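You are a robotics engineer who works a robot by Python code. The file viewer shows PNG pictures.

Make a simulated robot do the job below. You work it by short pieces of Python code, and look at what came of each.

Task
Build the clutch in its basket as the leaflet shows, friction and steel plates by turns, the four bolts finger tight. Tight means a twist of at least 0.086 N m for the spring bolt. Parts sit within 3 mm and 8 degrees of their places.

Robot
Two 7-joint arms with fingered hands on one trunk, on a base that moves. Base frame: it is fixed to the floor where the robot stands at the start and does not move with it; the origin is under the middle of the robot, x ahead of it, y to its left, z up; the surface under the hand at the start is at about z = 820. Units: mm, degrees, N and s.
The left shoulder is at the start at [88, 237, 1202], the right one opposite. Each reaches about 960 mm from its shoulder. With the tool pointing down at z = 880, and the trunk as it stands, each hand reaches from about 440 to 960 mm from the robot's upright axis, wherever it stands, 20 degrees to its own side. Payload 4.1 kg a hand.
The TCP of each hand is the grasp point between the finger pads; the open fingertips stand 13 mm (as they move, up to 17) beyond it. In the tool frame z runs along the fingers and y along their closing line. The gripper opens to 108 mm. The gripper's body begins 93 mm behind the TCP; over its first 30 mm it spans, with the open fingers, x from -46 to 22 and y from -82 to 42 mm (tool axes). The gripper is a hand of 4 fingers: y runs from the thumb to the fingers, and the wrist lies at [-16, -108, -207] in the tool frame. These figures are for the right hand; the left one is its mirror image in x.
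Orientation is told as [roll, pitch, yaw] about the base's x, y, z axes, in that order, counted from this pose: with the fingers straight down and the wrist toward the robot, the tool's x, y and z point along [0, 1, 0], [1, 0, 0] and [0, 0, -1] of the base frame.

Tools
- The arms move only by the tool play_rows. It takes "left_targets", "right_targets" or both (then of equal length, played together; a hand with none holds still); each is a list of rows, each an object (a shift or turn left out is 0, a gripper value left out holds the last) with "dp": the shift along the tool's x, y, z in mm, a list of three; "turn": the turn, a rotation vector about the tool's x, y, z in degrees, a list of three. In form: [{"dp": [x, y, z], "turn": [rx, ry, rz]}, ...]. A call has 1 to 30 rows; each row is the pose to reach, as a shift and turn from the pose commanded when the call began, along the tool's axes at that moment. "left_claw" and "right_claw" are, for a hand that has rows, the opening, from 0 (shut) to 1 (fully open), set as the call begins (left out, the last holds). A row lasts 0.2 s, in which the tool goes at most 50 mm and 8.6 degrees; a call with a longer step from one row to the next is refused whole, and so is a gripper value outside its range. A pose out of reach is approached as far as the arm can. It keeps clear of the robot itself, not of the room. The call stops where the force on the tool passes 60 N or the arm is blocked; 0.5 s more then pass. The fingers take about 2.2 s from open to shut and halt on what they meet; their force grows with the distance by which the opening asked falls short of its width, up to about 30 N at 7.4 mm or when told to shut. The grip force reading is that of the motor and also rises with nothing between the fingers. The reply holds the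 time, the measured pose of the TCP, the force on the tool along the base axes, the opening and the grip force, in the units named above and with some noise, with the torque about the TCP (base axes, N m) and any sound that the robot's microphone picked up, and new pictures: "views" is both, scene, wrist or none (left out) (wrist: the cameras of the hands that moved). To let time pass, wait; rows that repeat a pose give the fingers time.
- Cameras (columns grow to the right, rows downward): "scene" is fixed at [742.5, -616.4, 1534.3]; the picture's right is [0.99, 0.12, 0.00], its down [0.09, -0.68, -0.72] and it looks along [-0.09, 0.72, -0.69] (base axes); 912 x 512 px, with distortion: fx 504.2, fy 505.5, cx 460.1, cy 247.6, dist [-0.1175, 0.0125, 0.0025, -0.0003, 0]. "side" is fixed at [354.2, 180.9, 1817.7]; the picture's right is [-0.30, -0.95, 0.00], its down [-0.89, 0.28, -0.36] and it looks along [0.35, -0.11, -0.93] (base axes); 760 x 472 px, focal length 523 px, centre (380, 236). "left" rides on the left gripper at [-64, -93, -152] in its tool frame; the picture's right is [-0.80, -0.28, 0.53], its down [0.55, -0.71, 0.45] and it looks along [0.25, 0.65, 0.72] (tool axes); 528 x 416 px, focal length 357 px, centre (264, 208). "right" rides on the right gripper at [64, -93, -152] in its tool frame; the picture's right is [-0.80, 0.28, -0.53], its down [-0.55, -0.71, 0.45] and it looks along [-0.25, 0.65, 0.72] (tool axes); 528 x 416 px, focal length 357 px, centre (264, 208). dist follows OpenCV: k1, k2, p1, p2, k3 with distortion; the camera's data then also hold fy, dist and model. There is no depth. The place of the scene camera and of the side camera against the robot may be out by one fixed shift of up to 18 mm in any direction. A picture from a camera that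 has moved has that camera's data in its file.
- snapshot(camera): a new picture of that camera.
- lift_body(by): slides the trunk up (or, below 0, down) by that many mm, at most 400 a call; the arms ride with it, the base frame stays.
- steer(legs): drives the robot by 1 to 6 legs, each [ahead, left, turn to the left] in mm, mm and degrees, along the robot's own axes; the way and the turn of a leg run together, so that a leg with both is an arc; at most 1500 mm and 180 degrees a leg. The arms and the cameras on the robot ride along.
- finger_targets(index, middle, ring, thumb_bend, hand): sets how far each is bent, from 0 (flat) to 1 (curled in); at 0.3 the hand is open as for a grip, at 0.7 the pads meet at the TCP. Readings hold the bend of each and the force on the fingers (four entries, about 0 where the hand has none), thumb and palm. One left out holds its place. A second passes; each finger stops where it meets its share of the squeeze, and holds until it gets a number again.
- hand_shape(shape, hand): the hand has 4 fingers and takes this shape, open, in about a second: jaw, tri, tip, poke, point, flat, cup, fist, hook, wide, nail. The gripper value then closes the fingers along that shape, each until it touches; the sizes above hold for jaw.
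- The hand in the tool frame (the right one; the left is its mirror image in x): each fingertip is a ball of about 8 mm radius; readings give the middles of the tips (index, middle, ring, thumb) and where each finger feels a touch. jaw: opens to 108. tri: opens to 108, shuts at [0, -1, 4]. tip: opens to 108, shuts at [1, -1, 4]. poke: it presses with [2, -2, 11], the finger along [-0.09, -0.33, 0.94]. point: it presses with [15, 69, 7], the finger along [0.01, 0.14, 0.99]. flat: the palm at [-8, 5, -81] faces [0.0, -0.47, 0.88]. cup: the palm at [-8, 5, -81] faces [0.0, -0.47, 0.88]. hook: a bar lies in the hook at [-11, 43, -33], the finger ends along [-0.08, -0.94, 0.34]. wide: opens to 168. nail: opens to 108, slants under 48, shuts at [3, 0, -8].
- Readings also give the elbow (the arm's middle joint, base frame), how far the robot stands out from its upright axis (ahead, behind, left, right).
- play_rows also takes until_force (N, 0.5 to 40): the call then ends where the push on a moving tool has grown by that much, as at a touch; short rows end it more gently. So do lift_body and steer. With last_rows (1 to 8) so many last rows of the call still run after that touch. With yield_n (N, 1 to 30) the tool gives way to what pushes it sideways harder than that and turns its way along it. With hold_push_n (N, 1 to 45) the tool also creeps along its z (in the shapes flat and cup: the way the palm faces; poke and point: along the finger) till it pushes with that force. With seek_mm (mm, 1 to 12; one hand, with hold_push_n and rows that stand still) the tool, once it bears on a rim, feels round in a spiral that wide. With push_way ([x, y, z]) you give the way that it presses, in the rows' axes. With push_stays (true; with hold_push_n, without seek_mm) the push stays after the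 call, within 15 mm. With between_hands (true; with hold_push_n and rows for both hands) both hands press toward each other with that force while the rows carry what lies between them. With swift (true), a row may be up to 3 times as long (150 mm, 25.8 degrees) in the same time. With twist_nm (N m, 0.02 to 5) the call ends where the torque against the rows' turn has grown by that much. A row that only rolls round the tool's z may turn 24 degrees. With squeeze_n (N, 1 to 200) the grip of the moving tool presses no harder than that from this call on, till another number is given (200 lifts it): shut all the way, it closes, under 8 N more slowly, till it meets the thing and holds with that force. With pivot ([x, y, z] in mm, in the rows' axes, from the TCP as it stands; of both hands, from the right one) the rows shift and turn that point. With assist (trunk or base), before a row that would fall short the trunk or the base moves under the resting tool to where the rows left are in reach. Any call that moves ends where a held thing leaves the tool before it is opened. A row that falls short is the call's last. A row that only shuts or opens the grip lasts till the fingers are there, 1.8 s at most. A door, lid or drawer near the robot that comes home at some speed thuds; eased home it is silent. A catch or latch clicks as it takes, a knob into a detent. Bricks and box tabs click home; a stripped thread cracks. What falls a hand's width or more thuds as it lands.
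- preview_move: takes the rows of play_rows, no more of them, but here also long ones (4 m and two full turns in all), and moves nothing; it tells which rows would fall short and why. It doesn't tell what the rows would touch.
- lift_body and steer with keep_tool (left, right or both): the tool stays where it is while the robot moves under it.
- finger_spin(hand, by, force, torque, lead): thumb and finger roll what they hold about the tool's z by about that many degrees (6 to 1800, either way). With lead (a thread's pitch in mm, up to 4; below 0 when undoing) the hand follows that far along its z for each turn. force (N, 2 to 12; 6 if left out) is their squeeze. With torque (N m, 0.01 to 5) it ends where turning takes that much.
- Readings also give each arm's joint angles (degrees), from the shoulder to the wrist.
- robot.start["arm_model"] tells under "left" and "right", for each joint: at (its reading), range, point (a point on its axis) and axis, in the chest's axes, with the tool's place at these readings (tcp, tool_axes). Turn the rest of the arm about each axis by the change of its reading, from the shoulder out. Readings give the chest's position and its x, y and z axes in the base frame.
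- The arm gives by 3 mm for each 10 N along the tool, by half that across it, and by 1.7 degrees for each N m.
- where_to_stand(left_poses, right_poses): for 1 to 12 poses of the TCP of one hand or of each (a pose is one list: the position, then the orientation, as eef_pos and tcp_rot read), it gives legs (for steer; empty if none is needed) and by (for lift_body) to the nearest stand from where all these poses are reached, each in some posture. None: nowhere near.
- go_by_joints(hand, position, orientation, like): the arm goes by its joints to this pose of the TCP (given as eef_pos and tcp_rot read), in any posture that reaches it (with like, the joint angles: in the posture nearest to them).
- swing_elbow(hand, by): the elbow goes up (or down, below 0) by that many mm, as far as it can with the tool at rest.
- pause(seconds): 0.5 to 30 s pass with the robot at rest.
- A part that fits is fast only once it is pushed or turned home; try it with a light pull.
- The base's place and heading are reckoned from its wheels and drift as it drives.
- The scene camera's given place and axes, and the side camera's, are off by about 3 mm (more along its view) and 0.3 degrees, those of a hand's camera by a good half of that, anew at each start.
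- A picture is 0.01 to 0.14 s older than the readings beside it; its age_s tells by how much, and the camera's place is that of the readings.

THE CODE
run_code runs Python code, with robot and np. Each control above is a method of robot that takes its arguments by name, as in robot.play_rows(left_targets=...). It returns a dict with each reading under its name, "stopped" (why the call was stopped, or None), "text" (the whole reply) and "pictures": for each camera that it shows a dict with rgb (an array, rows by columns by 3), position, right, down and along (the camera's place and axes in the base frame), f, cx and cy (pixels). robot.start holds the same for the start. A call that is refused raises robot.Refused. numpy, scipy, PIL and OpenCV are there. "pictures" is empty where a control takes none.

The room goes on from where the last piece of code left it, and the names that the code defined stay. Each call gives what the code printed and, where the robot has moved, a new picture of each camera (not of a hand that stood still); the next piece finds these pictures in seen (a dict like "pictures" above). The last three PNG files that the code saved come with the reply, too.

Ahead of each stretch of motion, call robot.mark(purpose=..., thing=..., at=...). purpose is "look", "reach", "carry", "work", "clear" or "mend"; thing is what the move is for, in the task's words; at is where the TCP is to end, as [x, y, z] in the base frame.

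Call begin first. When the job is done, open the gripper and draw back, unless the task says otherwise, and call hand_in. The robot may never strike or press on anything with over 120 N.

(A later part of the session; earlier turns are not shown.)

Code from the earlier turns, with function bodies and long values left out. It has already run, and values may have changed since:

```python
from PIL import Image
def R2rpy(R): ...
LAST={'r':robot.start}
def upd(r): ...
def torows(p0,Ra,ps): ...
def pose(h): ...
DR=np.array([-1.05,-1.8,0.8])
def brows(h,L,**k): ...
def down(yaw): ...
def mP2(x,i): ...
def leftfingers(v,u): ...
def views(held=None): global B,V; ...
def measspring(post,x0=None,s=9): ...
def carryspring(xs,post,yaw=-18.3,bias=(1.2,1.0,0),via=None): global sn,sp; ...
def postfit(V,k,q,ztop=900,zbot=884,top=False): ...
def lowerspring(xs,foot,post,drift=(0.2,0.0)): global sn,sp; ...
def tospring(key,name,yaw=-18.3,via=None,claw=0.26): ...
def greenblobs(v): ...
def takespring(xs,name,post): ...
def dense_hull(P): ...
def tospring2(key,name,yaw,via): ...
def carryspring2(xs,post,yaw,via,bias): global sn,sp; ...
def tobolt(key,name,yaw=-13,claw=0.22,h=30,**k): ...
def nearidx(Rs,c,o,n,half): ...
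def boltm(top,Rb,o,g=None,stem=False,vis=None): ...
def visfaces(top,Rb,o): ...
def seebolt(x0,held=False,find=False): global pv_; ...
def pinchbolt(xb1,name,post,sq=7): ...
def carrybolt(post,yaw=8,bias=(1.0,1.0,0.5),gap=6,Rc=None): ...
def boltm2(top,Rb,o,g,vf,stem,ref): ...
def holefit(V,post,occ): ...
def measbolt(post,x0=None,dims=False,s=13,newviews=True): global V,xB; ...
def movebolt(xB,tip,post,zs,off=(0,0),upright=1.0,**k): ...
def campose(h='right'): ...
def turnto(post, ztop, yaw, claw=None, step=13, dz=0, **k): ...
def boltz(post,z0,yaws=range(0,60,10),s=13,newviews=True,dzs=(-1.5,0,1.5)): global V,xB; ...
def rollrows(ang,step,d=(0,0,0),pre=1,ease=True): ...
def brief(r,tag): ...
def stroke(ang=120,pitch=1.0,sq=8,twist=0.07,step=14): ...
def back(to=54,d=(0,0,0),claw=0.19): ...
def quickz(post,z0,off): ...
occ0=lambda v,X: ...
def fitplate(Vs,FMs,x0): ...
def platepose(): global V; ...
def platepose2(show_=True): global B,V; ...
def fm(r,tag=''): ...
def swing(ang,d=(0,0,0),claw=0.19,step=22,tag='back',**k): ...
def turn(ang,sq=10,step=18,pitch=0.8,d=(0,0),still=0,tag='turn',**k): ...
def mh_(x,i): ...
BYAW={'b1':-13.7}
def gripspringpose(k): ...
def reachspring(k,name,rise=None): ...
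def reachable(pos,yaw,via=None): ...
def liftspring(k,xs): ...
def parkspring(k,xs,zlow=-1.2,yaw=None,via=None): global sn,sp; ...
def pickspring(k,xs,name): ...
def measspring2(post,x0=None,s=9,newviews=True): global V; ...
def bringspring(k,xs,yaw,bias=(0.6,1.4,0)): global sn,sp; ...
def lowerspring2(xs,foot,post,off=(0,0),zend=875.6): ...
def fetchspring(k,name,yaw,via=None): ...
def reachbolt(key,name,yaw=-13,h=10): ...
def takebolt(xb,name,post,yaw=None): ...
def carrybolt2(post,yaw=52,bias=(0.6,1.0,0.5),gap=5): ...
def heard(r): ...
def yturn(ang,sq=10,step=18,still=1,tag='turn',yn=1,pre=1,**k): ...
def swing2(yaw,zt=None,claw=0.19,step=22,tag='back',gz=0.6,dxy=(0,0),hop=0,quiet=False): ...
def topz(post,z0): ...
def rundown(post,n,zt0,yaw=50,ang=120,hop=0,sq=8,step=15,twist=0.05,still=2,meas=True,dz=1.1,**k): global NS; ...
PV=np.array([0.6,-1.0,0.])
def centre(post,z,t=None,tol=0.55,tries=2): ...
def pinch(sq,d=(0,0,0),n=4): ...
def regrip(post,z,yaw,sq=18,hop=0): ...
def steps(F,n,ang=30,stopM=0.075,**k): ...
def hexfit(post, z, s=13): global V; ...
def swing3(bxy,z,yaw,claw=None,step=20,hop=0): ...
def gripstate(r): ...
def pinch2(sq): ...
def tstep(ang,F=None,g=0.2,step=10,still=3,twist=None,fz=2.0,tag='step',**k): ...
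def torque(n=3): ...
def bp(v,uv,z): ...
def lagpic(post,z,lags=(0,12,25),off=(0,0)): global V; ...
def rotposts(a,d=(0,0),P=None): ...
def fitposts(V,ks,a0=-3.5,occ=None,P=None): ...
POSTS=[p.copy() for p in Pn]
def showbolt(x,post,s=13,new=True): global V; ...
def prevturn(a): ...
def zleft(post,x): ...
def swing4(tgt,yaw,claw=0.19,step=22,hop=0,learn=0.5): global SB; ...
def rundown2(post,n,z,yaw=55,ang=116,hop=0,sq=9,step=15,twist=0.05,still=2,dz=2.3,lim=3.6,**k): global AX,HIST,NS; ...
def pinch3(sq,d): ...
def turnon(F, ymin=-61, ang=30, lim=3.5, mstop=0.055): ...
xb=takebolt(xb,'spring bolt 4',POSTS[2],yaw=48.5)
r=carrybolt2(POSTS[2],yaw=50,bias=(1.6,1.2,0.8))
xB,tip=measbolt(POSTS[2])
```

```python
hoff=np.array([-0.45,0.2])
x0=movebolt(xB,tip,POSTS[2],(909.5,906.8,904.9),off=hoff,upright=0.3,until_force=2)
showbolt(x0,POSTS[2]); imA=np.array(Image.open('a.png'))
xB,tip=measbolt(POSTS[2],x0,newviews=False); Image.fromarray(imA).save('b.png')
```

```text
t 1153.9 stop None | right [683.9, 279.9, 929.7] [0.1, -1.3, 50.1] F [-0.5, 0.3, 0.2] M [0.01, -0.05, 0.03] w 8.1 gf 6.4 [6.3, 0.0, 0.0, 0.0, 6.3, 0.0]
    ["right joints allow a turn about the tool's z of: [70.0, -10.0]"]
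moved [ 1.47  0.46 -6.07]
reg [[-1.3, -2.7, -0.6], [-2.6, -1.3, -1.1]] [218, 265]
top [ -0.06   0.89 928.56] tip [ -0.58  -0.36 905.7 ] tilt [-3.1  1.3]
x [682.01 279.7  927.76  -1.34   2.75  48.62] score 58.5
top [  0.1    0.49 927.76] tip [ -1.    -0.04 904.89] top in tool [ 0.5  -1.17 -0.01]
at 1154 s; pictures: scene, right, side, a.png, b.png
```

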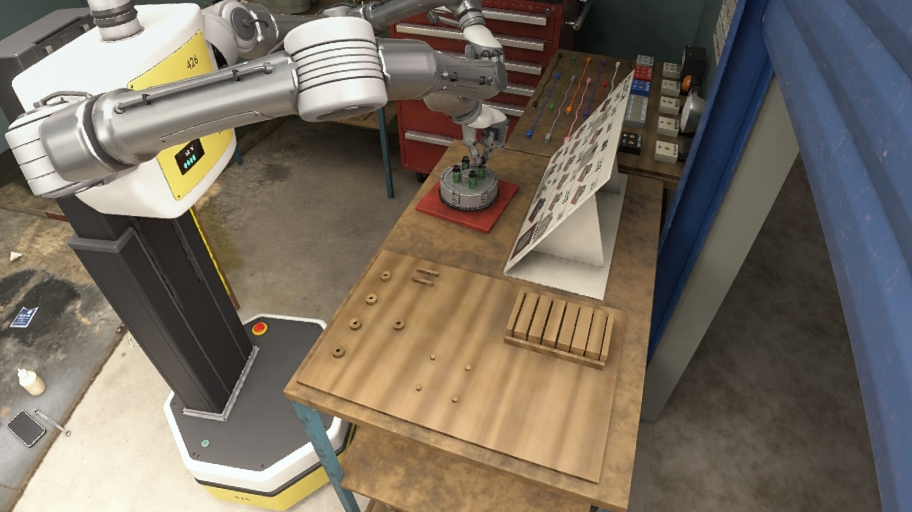

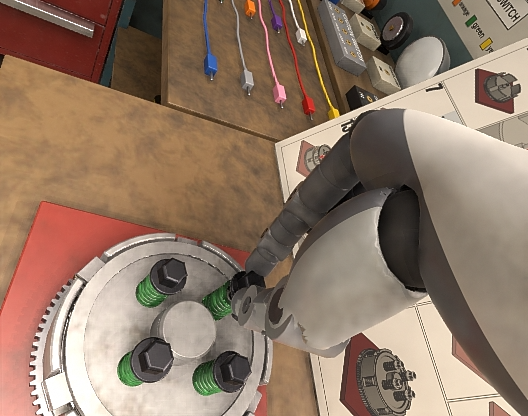

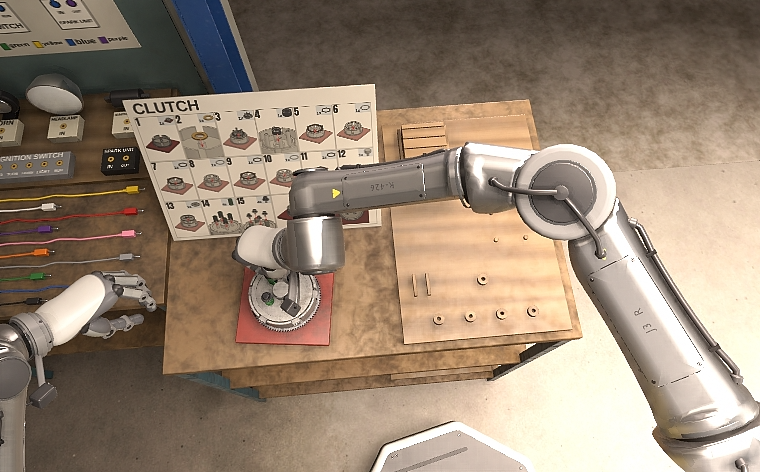

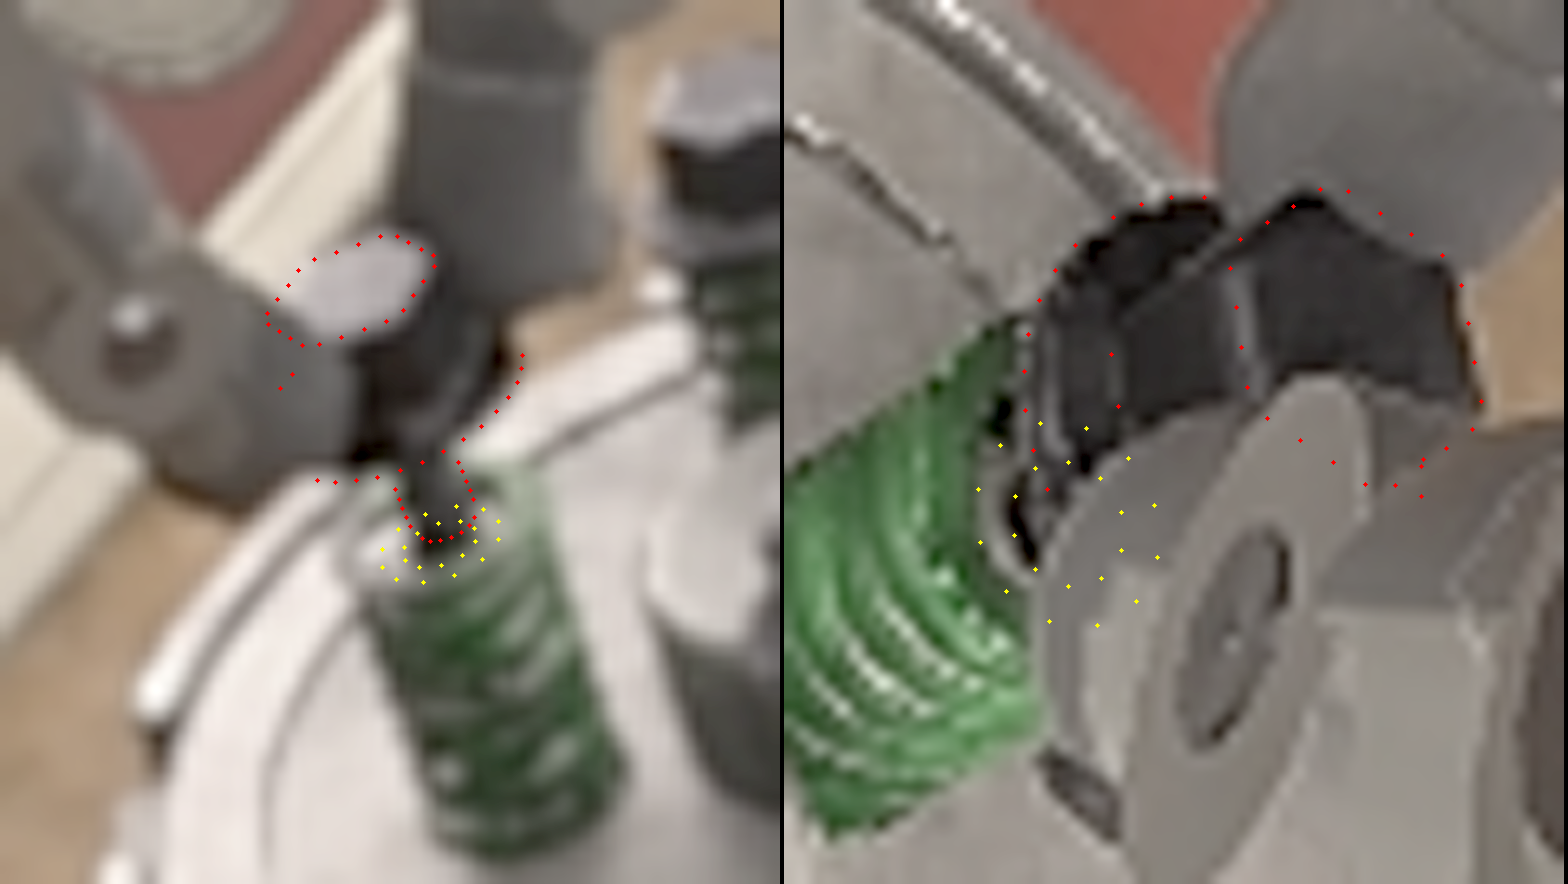

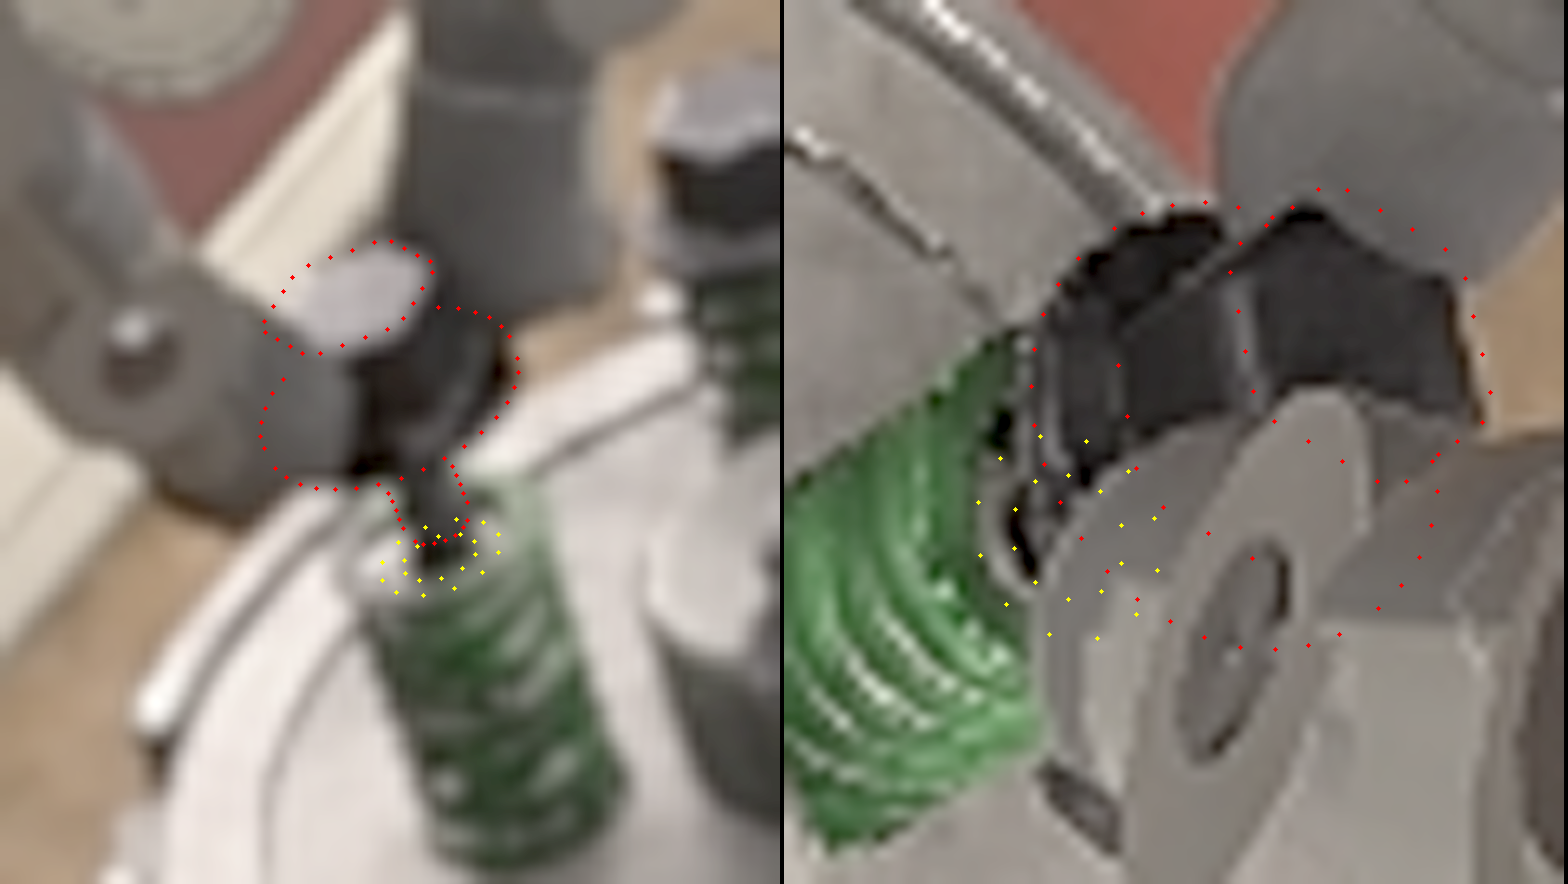

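```python
p0,_=pose('right')
r=brows('right',[[0.4,0.3,-1.2],[0.4,0.3,-2.6],[0.3,0.2,-4.1],[0.2,0.1,-5.6],[0.1,0,-6.8],[0,0,-7.7]],until_force=2); print(heard(r))
p1,_=pose('right'); print((p1-p0).round(2))
x1=xB.copy(); x1[:3]+=p1-p0
xB,tip=measbolt(POSTS[2],x1)
for a in (110,114,118,122,-6,-9): print(a,prevturn(a)[:90])
```

```text
t 1155.9 stop stopped in row 6 (right hand): the force on the tool changed by as much as was asked; the commanded pose now lies on the row's line, as far along as the tool got | right [683.7, 281.4, 923.9] [0.1, -1.3, 50.1] F [1.4, 0.1, 1.6] M [0.0, -0.05, -0.02] w 7.9 gf 6.6 [7.3, 0.1, 0.0, 0.0, 6.4, 0.0]
    ["right joints allow a turn about the tool's z of: [80.0, -10.0]", "stopped in row 6 (right hand): the force on the tool changed by as much as was asked; the commanded pose now lies on the row's line, as far along as the tool got"]
[]
[-1.37  1.47 -6.18]
reg [[-1.2, -2.7, -0.5], [-0.1, -2.6, -0.7]] [211, 260]
x [681.69 280.13 921.71  -2.27   0.26  48.65] score 56.4
top [ -0.21   0.92 921.71] tip [ -0.32   0.02 898.83] top in tool [ 1.75 -1.92  0.24]
110 every row is in reach
114 every row is in reach
118 right hand would fall short: row 10 (row 10: the arm would meet the robot's body; short by
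122 right hand would fall short: row 10 (row 10: the arm would meet the robot's body; short by
-6 every row is in reach
-9 every row is in reach
at 1156 s; pictures: scene, right, side, a.png
```

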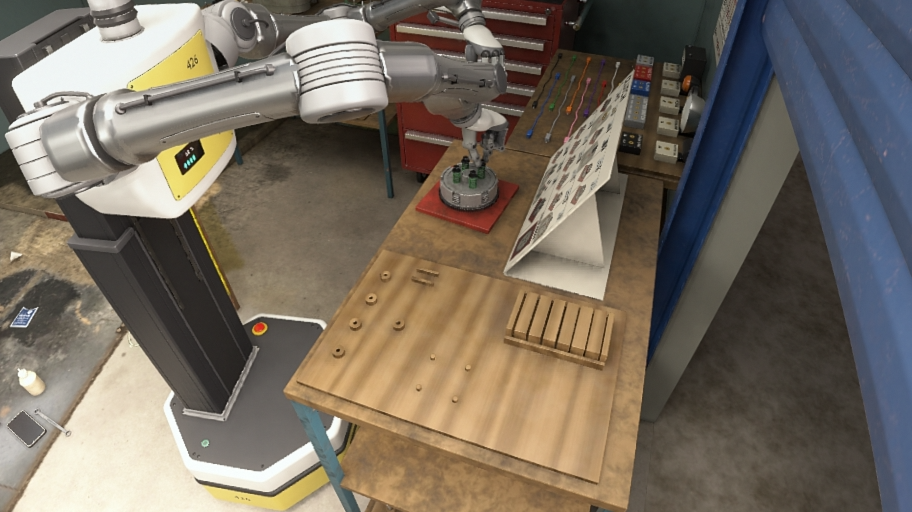

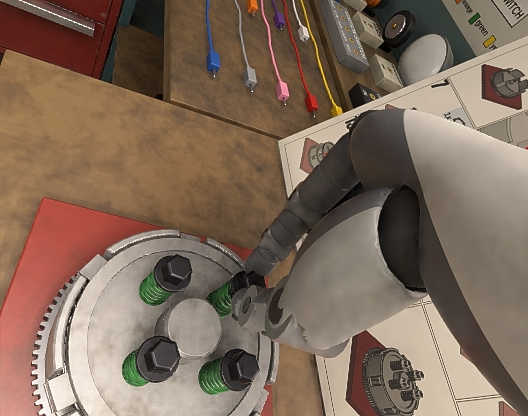

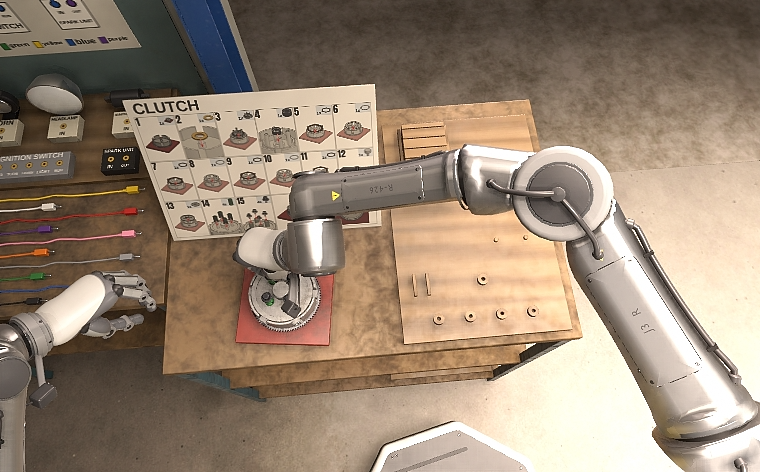

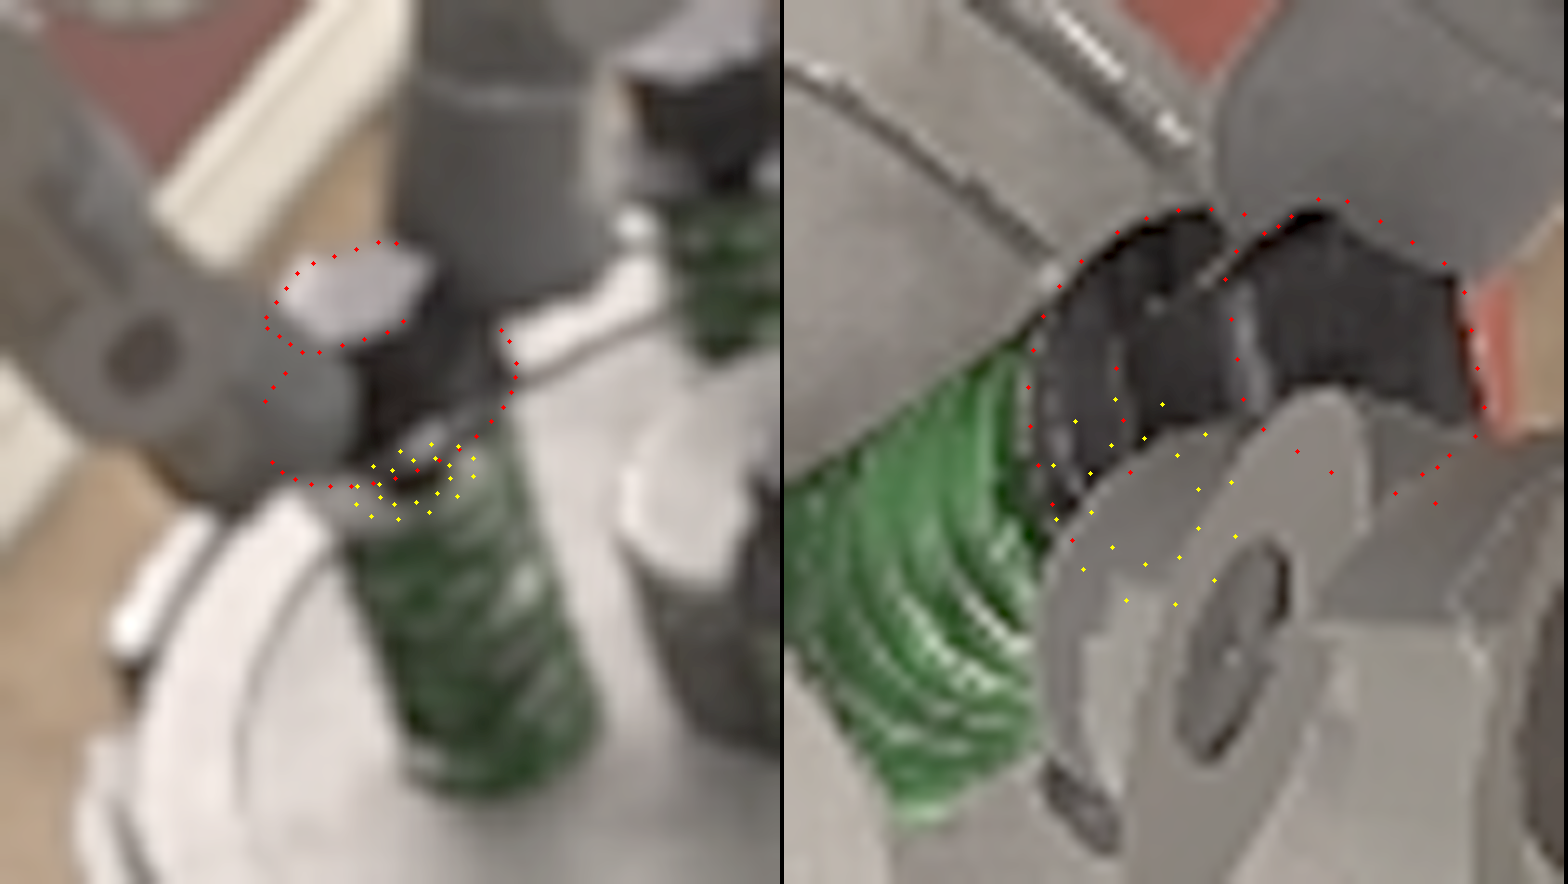

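```python
robot.mark(purpose='work',thing='spring bolt 4',at=(POSTS[2]+DR+[0,0,15.5]).round(1).tolist())
p,R=pose('right'); AX=(POSTS[2][:2]+[-0.3,0.4]+DR[:2]-np.array([-1.3,-1.5])); print('AX',AX,(p+R@PV).round(1))
NS=0; HIST=[]; SB=np.array([-0.2,-0.7,0.5])
F=yturn(111,sq=8,step=15,hold_push_n=2,twist_nm=0.05); NS+=1; ok=gripstate(LAST['r'])
if not LAST['r']['stopped'] and np.linalg.norm(F[:2])<3.6 and not heard(LAST['r']):
    z=rundown2(POSTS[2],2,921.35,yaw=56.5,ang=118,hold_push_n=2); print(z,NS)
```

```text
AX [681.85387264 279.31095072] [682.2 280.9 923.4]
[2.6, 1.1] turn t 1158.7  [682.0, 278.7, 922.6] yaw -61.0 F [-0.3 -1.3  2.4] Ft [-0.8  0.9 -2.5] M [-0.02, -0.03, 0.04] w 7.4 ff 9.6 7.4 [0.4, 5.7, 4.5] []
        grip: span 13.9  x 0.4/0.7  z 4.5/3.3  ff 10/7 ok
back t 1161.8  [683.0, 280.4, 923.4] yaw 56.8 F [-0.3  0.6  0. ] Ft [0.6 0.3 0. ] M [0.02, 0.0, -0.03] w 19.7 ff 0.1 0.1  []
   miss [-0.4 -0.1 -1.4] SB [-0.4 -0.8 -0.2]
   top 921.49 off [-0.4  1.1] in tool [ 1.3 -1.3  0.6] regz 0.7
   AX [681.5 279.3] lag 8.6
[1.1, 1.3] turn t 1165.7  [680.9, 280.2, 921.8] yaw -61.3 Fm [-1.7  0.2  3.2] Ft [-1.3 -1.1 -3.2] M [-0.03, -0.04, 0.02] w 8.8 ff 10.1 9.6 [0.7, 5.9, 5.1] []
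back t 1169.0  [682.7, 280.0, 921.5] yaw 56.7 F [0.2 0.3 0.8] Ft [ 0.   0.4 -0.8] M [-0.05, 0.05, 0.01] w 21.1 ff 0.0 0.0  []
   miss [ 0.7  0.  -1.8] SB [-0.  -0.8 -1.1]
   top 921.40 off [-0.3  1.1] in tool [ 1.3 -0.1 -0.9] regz -0.3
   AX [681.7 279.6] lag 5.8
[0.8, 1.7] turn t 1173.1  [681.4, 279.4, 922.9] yaw -61.4 Fm [-2.3  0.3  2.4] Ft [-1.8 -1.4 -2.4] M [0.0, -0.01, 0.01] w 8.8 ff 7.8 9.5 [1.4, 6.1, 5.0] []
920.8493976374799 3
at 1173 s; pictures: scene, right, side, a.png
```

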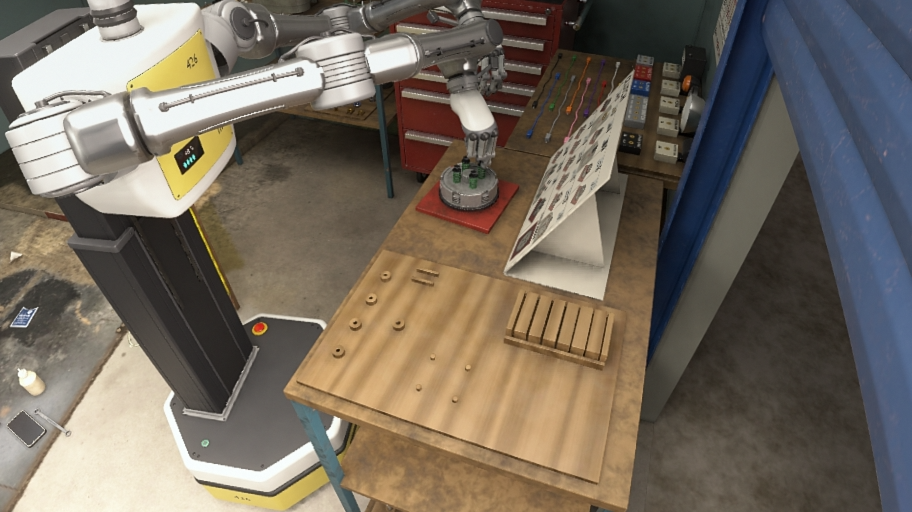

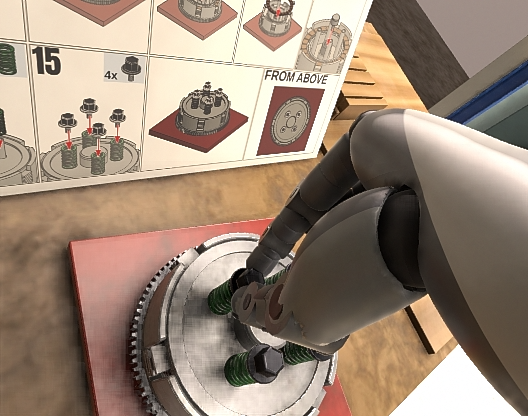

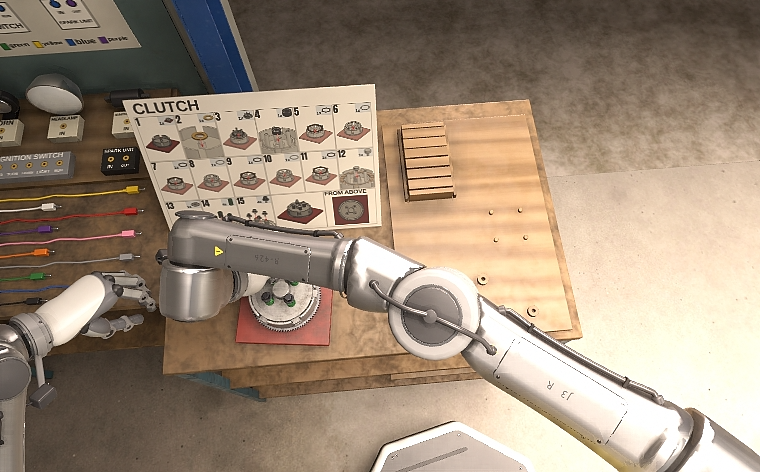

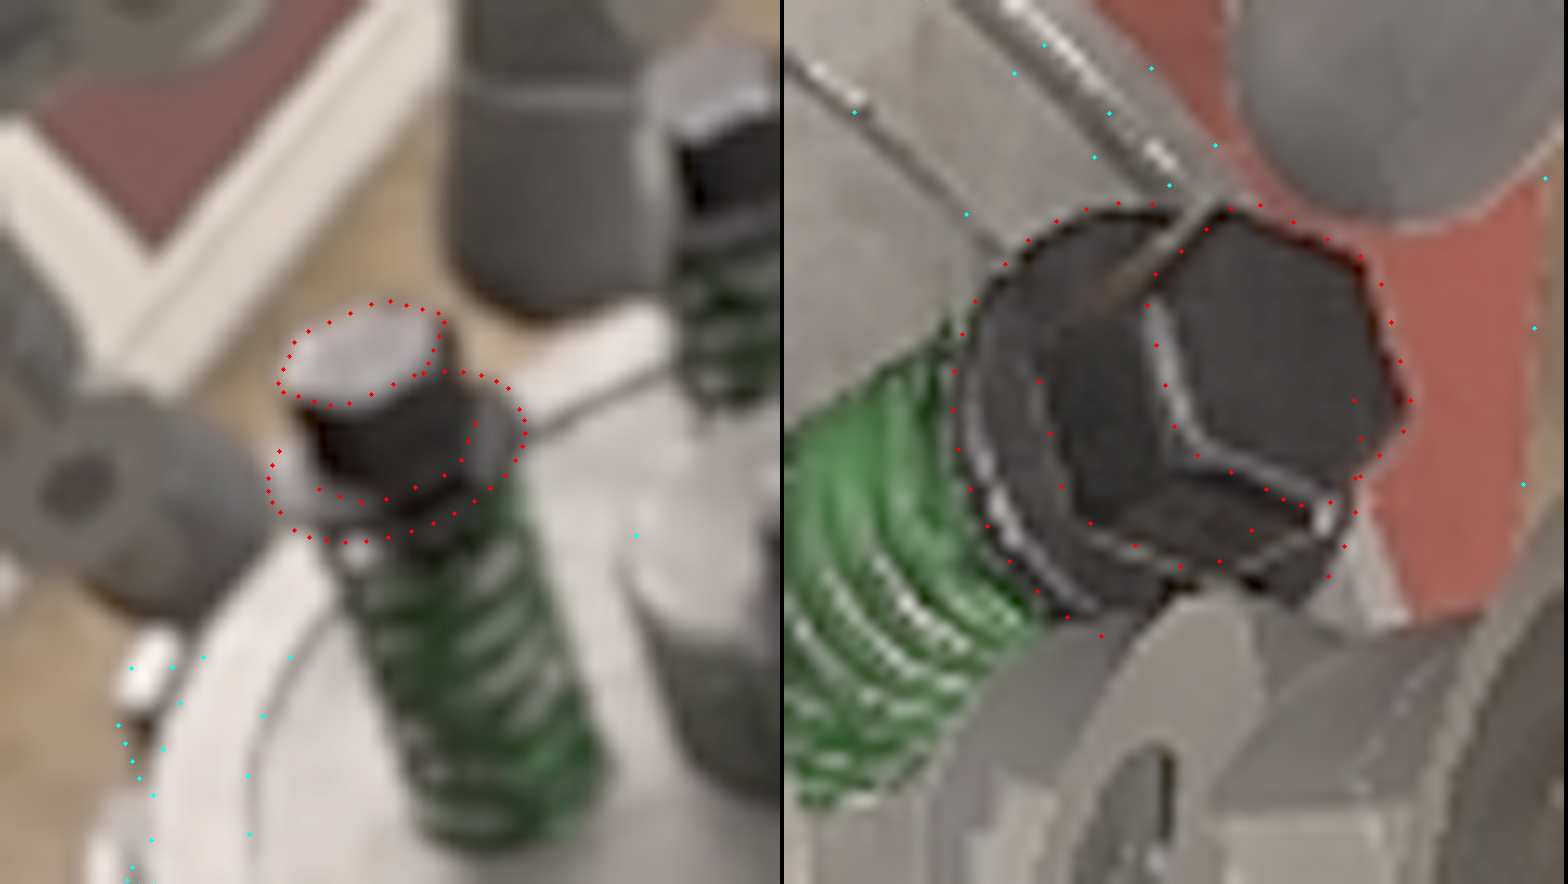

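```python
SB[2]=-0.7
z=rundown2(POSTS[2],1,z,yaw=56.5,ang=118)
if not LAST['r']['stopped'] and NS==4 and not heard(LAST['r']):
    SB[2]=0.3; z=rundown2(POSTS[2],5,z,yaw=56.5,ang=118,hop=1)
print(z,NS,[(a,float(b),float(c)) for a,b,c in HIST])
```

```text
back t 1176.2  [680.8, 278.5, 922.5] yaw 56.5 F [-0.2 -0.1  0.1] Ft [ 0.1 -0.2 -0.1] M [-0.05, -0.03, -0.01] w 21.4 ff 0.0 0.0  []
   miss [-1.3 -1.1 -0.9] SB [-0.7 -1.3 -1.1]
   top 920.82 off [-0.3  0.7] in tool [0.5 1.2 0.2] regz -0.5
   AX [681.7 279.8] lag 15.2
[1.3, 1.1] turn t 1179.5  [680.6, 278.1, 922.6] yaw -61.5 Fm [-1.3  1.1 -0. ] Ft [-0.6 -1.6  0. ] M [-0.01, 0.0, -0.01] w 9.6 ff 6.4 8.0 [1.3, 5.5, 4.6] []
back t 1182.6  [683.7, 280.3, 923.3] yaw 56.5 F [0.3 1.2 0.6] Ft [ 0.4  1.2 -0.6] M [0.0, -0.01, -0.05] w 20.8 ff 0.0 0.0  []
   miss [ 1.  -0.2 -0.1] SB [-0.2 -1.4  0.2]
   top 920.33 off [0.2 0.3] in tool [ 1.  -1.9  1.7] regz 0.1
   AX [681.8 279.6] lag 17.9
[1.1, 0.9] turn t 1186.1  [682.1, 278.4, 922.4] yaw -61.5 Fm [-2.2 -0.8  0.1] Ft [-2.3 -0.4 -0.1] M [-0.02, 0.01, 0.0] w 9.4 ff 7.2 7.8 [1.4, 4.9, 4.1] []
back t 1189.2  [682.8, 280.0, 923.3] yaw 56.6 F [-0.1  0.  -0.1] Ft [ 0.1 -0.1  0.1] M [-0.01, -0.04, 0.0] w 21.2 ff 0.1 0.0  []
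   miss [ 0.7 -0.   0.5] SB [ 0.2 -1.4  0.5]
   top 920.12 off [-0.2  1.3] in tool [ 1.4 -0.3  1.6] regz -0.4
   AX [681.9 279.9] lag 18.0
[1.0, 1.2] turn t 1192.5  [681.9, 279.0, 922.2] yaw -61.7 Fm [-2.4  0.   0.1] Ft [-2.1 -1.2 -0.1] M [0.02, -0.03, 0.0] w 10.4 ff 6.0 7.3 [-0.4, 6.0, 3.3] []
back t 1195.6  [681.5, 280.8, 922.6] yaw 56.8 F [ 0.2  0.4 -1.1] Ft [0.  0.4 1.1] M [-0.02, -0.01, 0.0] w 23.2 ff 0.0 0.0  []
   miss [-0.8  0.8  1.1] SB [-0.2 -1.   1. ]
   top 919.76 off [-0.1  1. ] in tool [-0.6  0.1  1.8] regz -0.8
   AX [682.1 280.2] lag 16.8
[1.0, 1.5] turn t 1199.5  [681.5, 280.4, 922.4] yaw -61.3 Fm [-0.4 -1.  -0.2] Ft [-0.8  0.7  0.1] M [-0.02, 0.01, 0.03] w 12.3 ff 7.7 6.7 [0.6, 6.2, 4.1] []
back t 1202.6  [681.6, 280.4, 922.6] yaw 56.6 F [ 0.4 -0.3  0.5] Ft [-0.5 -0.  -0.5] M [0.04, 0.0, 0.0] w 22.9 ff 0.0 0.0  []
   miss [-1.2 -0.7  1.1] SB [-0.9 -1.3  1.6]
   top 919.32 off [-0.4  1.1] in tool [ 0.7 -0.5  1.4] regz -1.3
   AX [681.8 280.2] lag 16.9
[1.1, 1.1] turn t 1206.0  [681.1, 279.9, 923.7] yaw -61.6 Fm [-1.8 -0.6 -0. ] Ft [-1.9 -0.4  0. ] M [0.0, 0.01, 0.02] w 11.0 ff 6.9 7.7 [0.6, 5.3, 4.3] []
back t 1208.9  [684.2, 282.1, 919.1] yaw 56.8 F [-0.2  0.4 -0.5] Ft [0.4 0.2 0.5] M [-0.01, -0.02, -0.01] w 23.8 ff 0.2 0.0  []
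   miss [ 1.   1.1 -2. ] SB [-0.4 -0.8  0.6]
   top 919.29 off [-0.4  1.1] in tool [ 1.  -2.8 -1.6] regz -0.9
   AX [681.7 280.1] lag 17.8
[1.0, 1.1] turn t 1212.5  [682.5, 279.7, 919.6] yaw -61.9 Fm [-0.9 -2.4  0.2] Ft [-1.9  1.7 -0.3] M [0.0, 0.01, -0.02] w 10.1 ff 8.2 7.4 [1.7, 5.0, 5.1] []
918.8086766844573 9 [(1, 921.49, 8.6), (2, 921.4, 5.8), (3, 920.82, 15.2), (4, 920.33, 17.9), (5, 920.12, 18.0), (6, 919.76, 16.8), (7, 919.32, 16.9), (8, 919.29, 17.8)]
at 1213 s; pictures: scene, side, a.png
```

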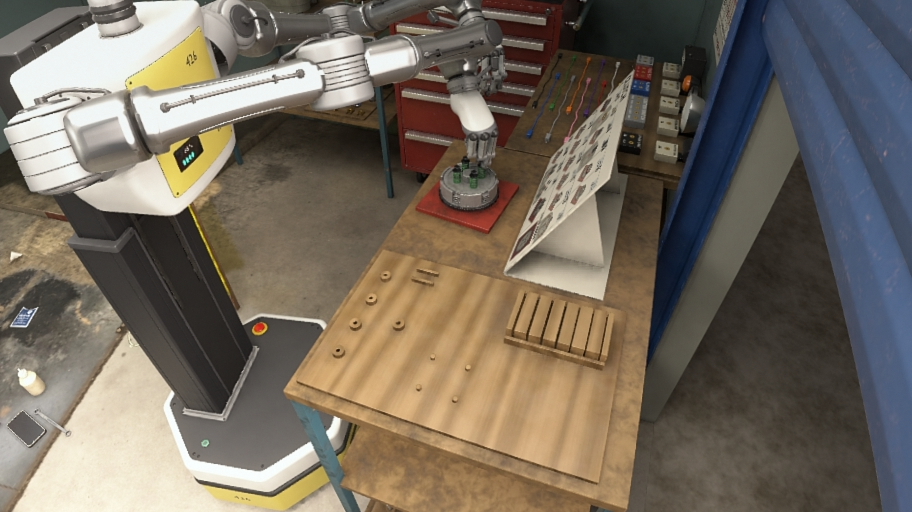

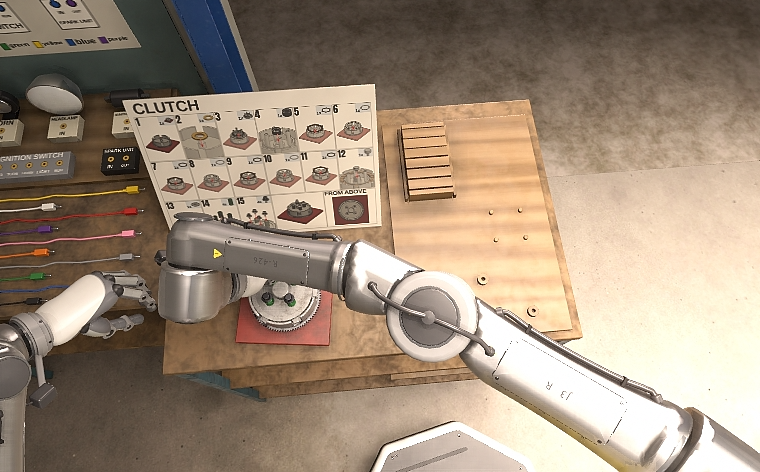

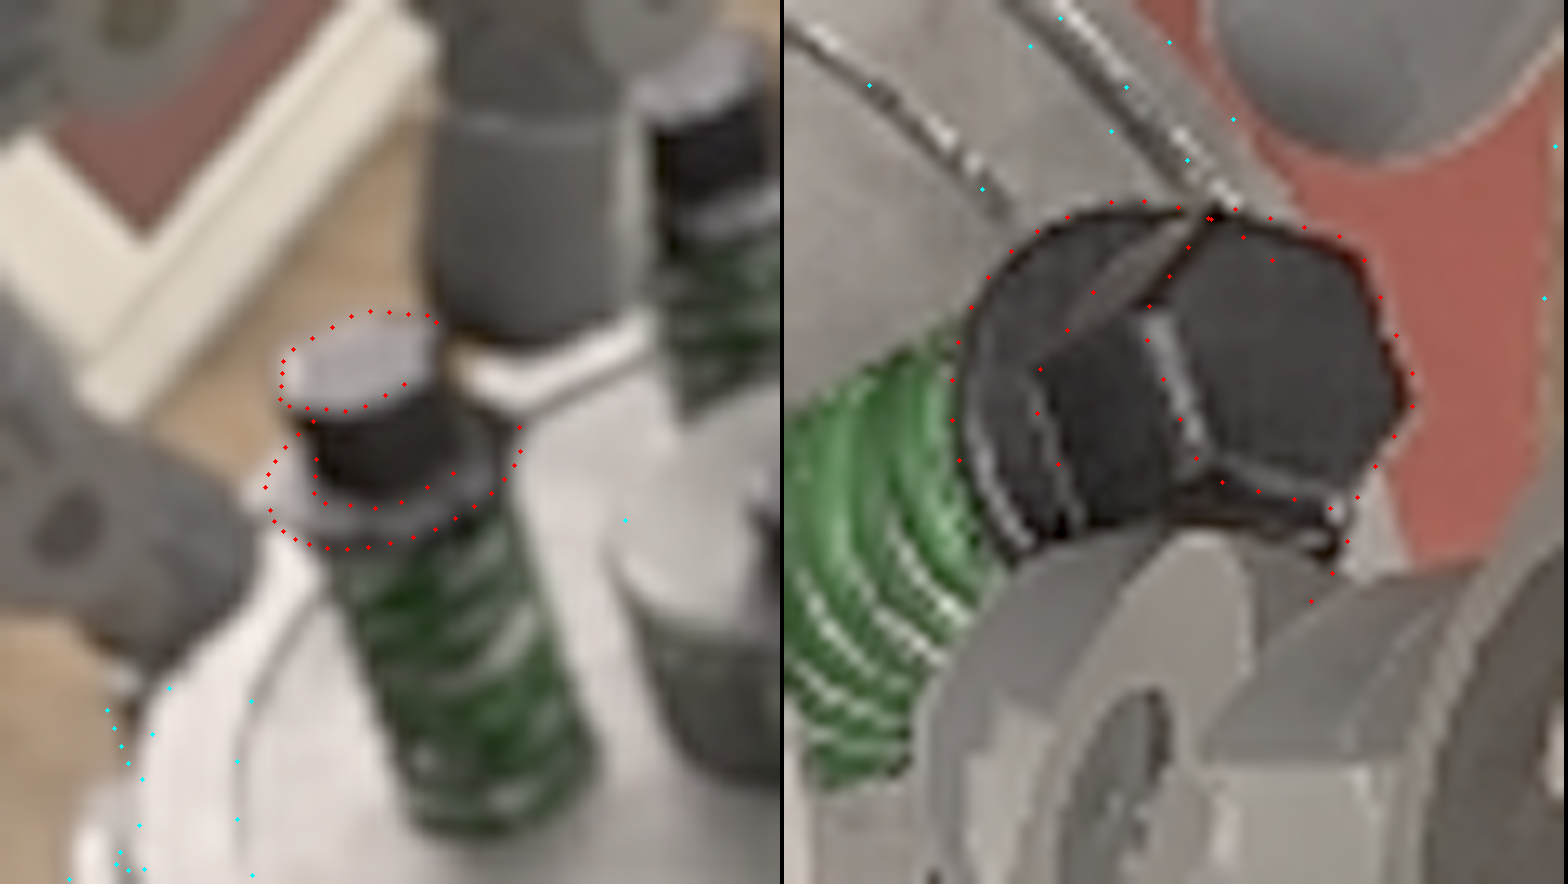

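```python
def swing4(tgt,yaw,claw=0.19,step=22,hop=0,learn=0.2,g=0.6):
    global SB
    p,R=pose('right'); piv=p+R@PV; y0=R2rpy(R)[2]; ang=yaw-y0
    a0=np.sign(ang)*min(5,abs(ang)*.2); N=int(np.ceil(abs(ang-a0)/step))+1; w=np.ones(N); w[0]=.7; w[-1]=.45; f=np.cumsum(w)/w.sum()
    d=np.clip(g*(np.array(tgt)+down(yaw)@PV-piv)-SB,-3,3)
    L=[(p,R),(piv-down(y0+a0)@PV+[0,0,hop*.3],down(y0+a0))]
    for a in f:
        Q=down(y0+a0+(ang-a0)*a); L.append((piv+d*min(1,a*1.5)-Q@PV+[0,0,hop*min(1,3*(1-a),.5+2*a)],Q))
    r=upd(robot.play_rows(right_targets=torows(p,R,L),right_claw=claw)); F=fm(r,'back'); e=pose('right')[0]-tgt; SB=SB+learn*e; print('   miss',e.round(1),'SB',SB.round(1)); return F
SB=np.array([-0.3,-1.0,0.2])
z=rundown2(POSTS[2],5,z,yaw=56.5,ang=118,hop=2.5,dz=2.6); print(z,NS,[(a,float(b),float(c)) for a,b,c in HIST[-6:]])
```

```text
back t 1215.6  [682.7, 280.9, 920.4] yaw 57.2 F [-0.2  0.5  0.9] Ft [ 0.4  0.3 -0.9] M [0.02, -0.05, 0.0] w 19.7 ff 0.0 0.0  []
   miss [-0.   0.8 -1. ] SB [-0.3 -0.8 -0. ]
   top 918.97 off [-0.3  1.6] in tool [ 0.8 -0.7  0.3] regz -0.3
   AX [681.7 280.5] lag 15.9
[1.0, 0.8] turn t 1219.1  [682.9, 278.7, 919.2] yaw -60.8 Fm [-2.  -1.8  0. ] Ft [-2.6  0.6 -0.1] M [-0.03, -0.01, 0.03] w 6.4 ff 9.1 8.5 [-0.1, 4.7, 4.7] []
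back t 1222.2  [683.8, 282.0, 921.0] yaw 56.3 F [ 0.2 -0.5  0.4] Ft [-0.4 -0.3 -0.4] M [-0.03, 0.05, 0.01] w 20.3 ff 0.1 0.0  []
   miss [ 1.5  0.9 -0.4] SB [-0.  -0.7 -0.1]
   top 918.17 off [-0.3  1.3] in tool [-0.2 -1.3  1.1] regz -0.7
   AX [682.3 280.5] lag 17.8
[1.4, 1.3] turn t 1225.5  [682.4, 279.7, 921.5] yaw -61.7 Fm [-1.5 -1.5 -0.2] Ft [-2.1  0.6  0.1] M [-0.03, -0.03, 0.03] w 6.4 ff 7.7 7.5 [0.4, 5.2, 4.7] []
back t 1228.8  [683.5, 281.8, 922.1] yaw 56.5 F [-1.1 -0.1  0. ] Ft [ 0.9 -0.7  0. ] M [-0.01, 0.0, -0.02] w 19.7 ff 0.0 0.1  []
   miss [-0.4 -0.2  0.7] SB [-0.1 -0.7  0.1]
   top 917.99 off [-0.2  1.7] in tool [ 0.2 -1.8  2.4] regz -0.2
   AX [682.2 280.2] lag 15.3
[1.0, 0.9] turn t 1232.3  [682.4, 280.7, 921.1] yaw -61.6 Fm [-0.3 -1.4  0.6] Ft [-0.9  1.1 -0.6] M [0.01, -0.02, -0.01] w 6.2 ff 8.1 7.8 [0.2, 5.1, 4.5] []
back t 1235.4  [681.6, 282.0, 921.7] yaw 56.7 F [-0.3 -1.  -0.6] Ft [-0.3 -1.   0.6] M [-0.03, 0.03, -0.02] w 22.8 ff 0.1 0.1  []
   miss [-1.   1.3  0.8] SB [-0.3 -0.4  0.2]
   top 917.93 off [-0.5  1.7] in tool [-0.4 -0.4  3. ] regz 0.6
   AX [682.2 280.6] lag 13.4
[0.9, 1.1] turn t 1238.9  [682.5, 279.9, 920.3] yaw -61.6 Fm [-1.5 -2.1  0.1] Ft [-2.3  1.1 -0.1] M [-0.05, 0.05, 0.02] w 11.1 ff 8.0 6.5 [1.1, 5.9, 4.0] []
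back t 1241.8  [682.1, 282.0, 919.9] yaw 56.9 F [-0.1  0.5 -0.7] Ft [0.4 0.4 0.7] M [-0.01, 0.02, 0.0] w 22.6 ff 0.0 0.0  []
   miss [-0.7  0.8 -0. ] SB [-0.4 -0.3  0.2]
   top 917.31 off [-0.3  1.6] in tool [-0.3 -0.5  2.1] regz 0.2
   AX [682.3 280.8] lag 20.3
[1.3, 1.4] turn t 1245.2  [680.9, 280.2, 920.3] yaw -61.4 Fm [-0.6 -2.  -0.2] Ft [-1.5  1.4  0.1] M [0.0, 0.0, 0.03] w 11.0 ff 6.7 6.9 [1.2, 5.1, 3.6] []
917.069822168706 14 [(8, 919.29, 17.8), (9, 918.97, 15.9), (10, 918.17, 17.8), (11, 917.99, 15.3), (12, 917.93, 13.4), (13, 917.31, 20.3)]
at 1245 s; pictures: scene, side, a.png
```

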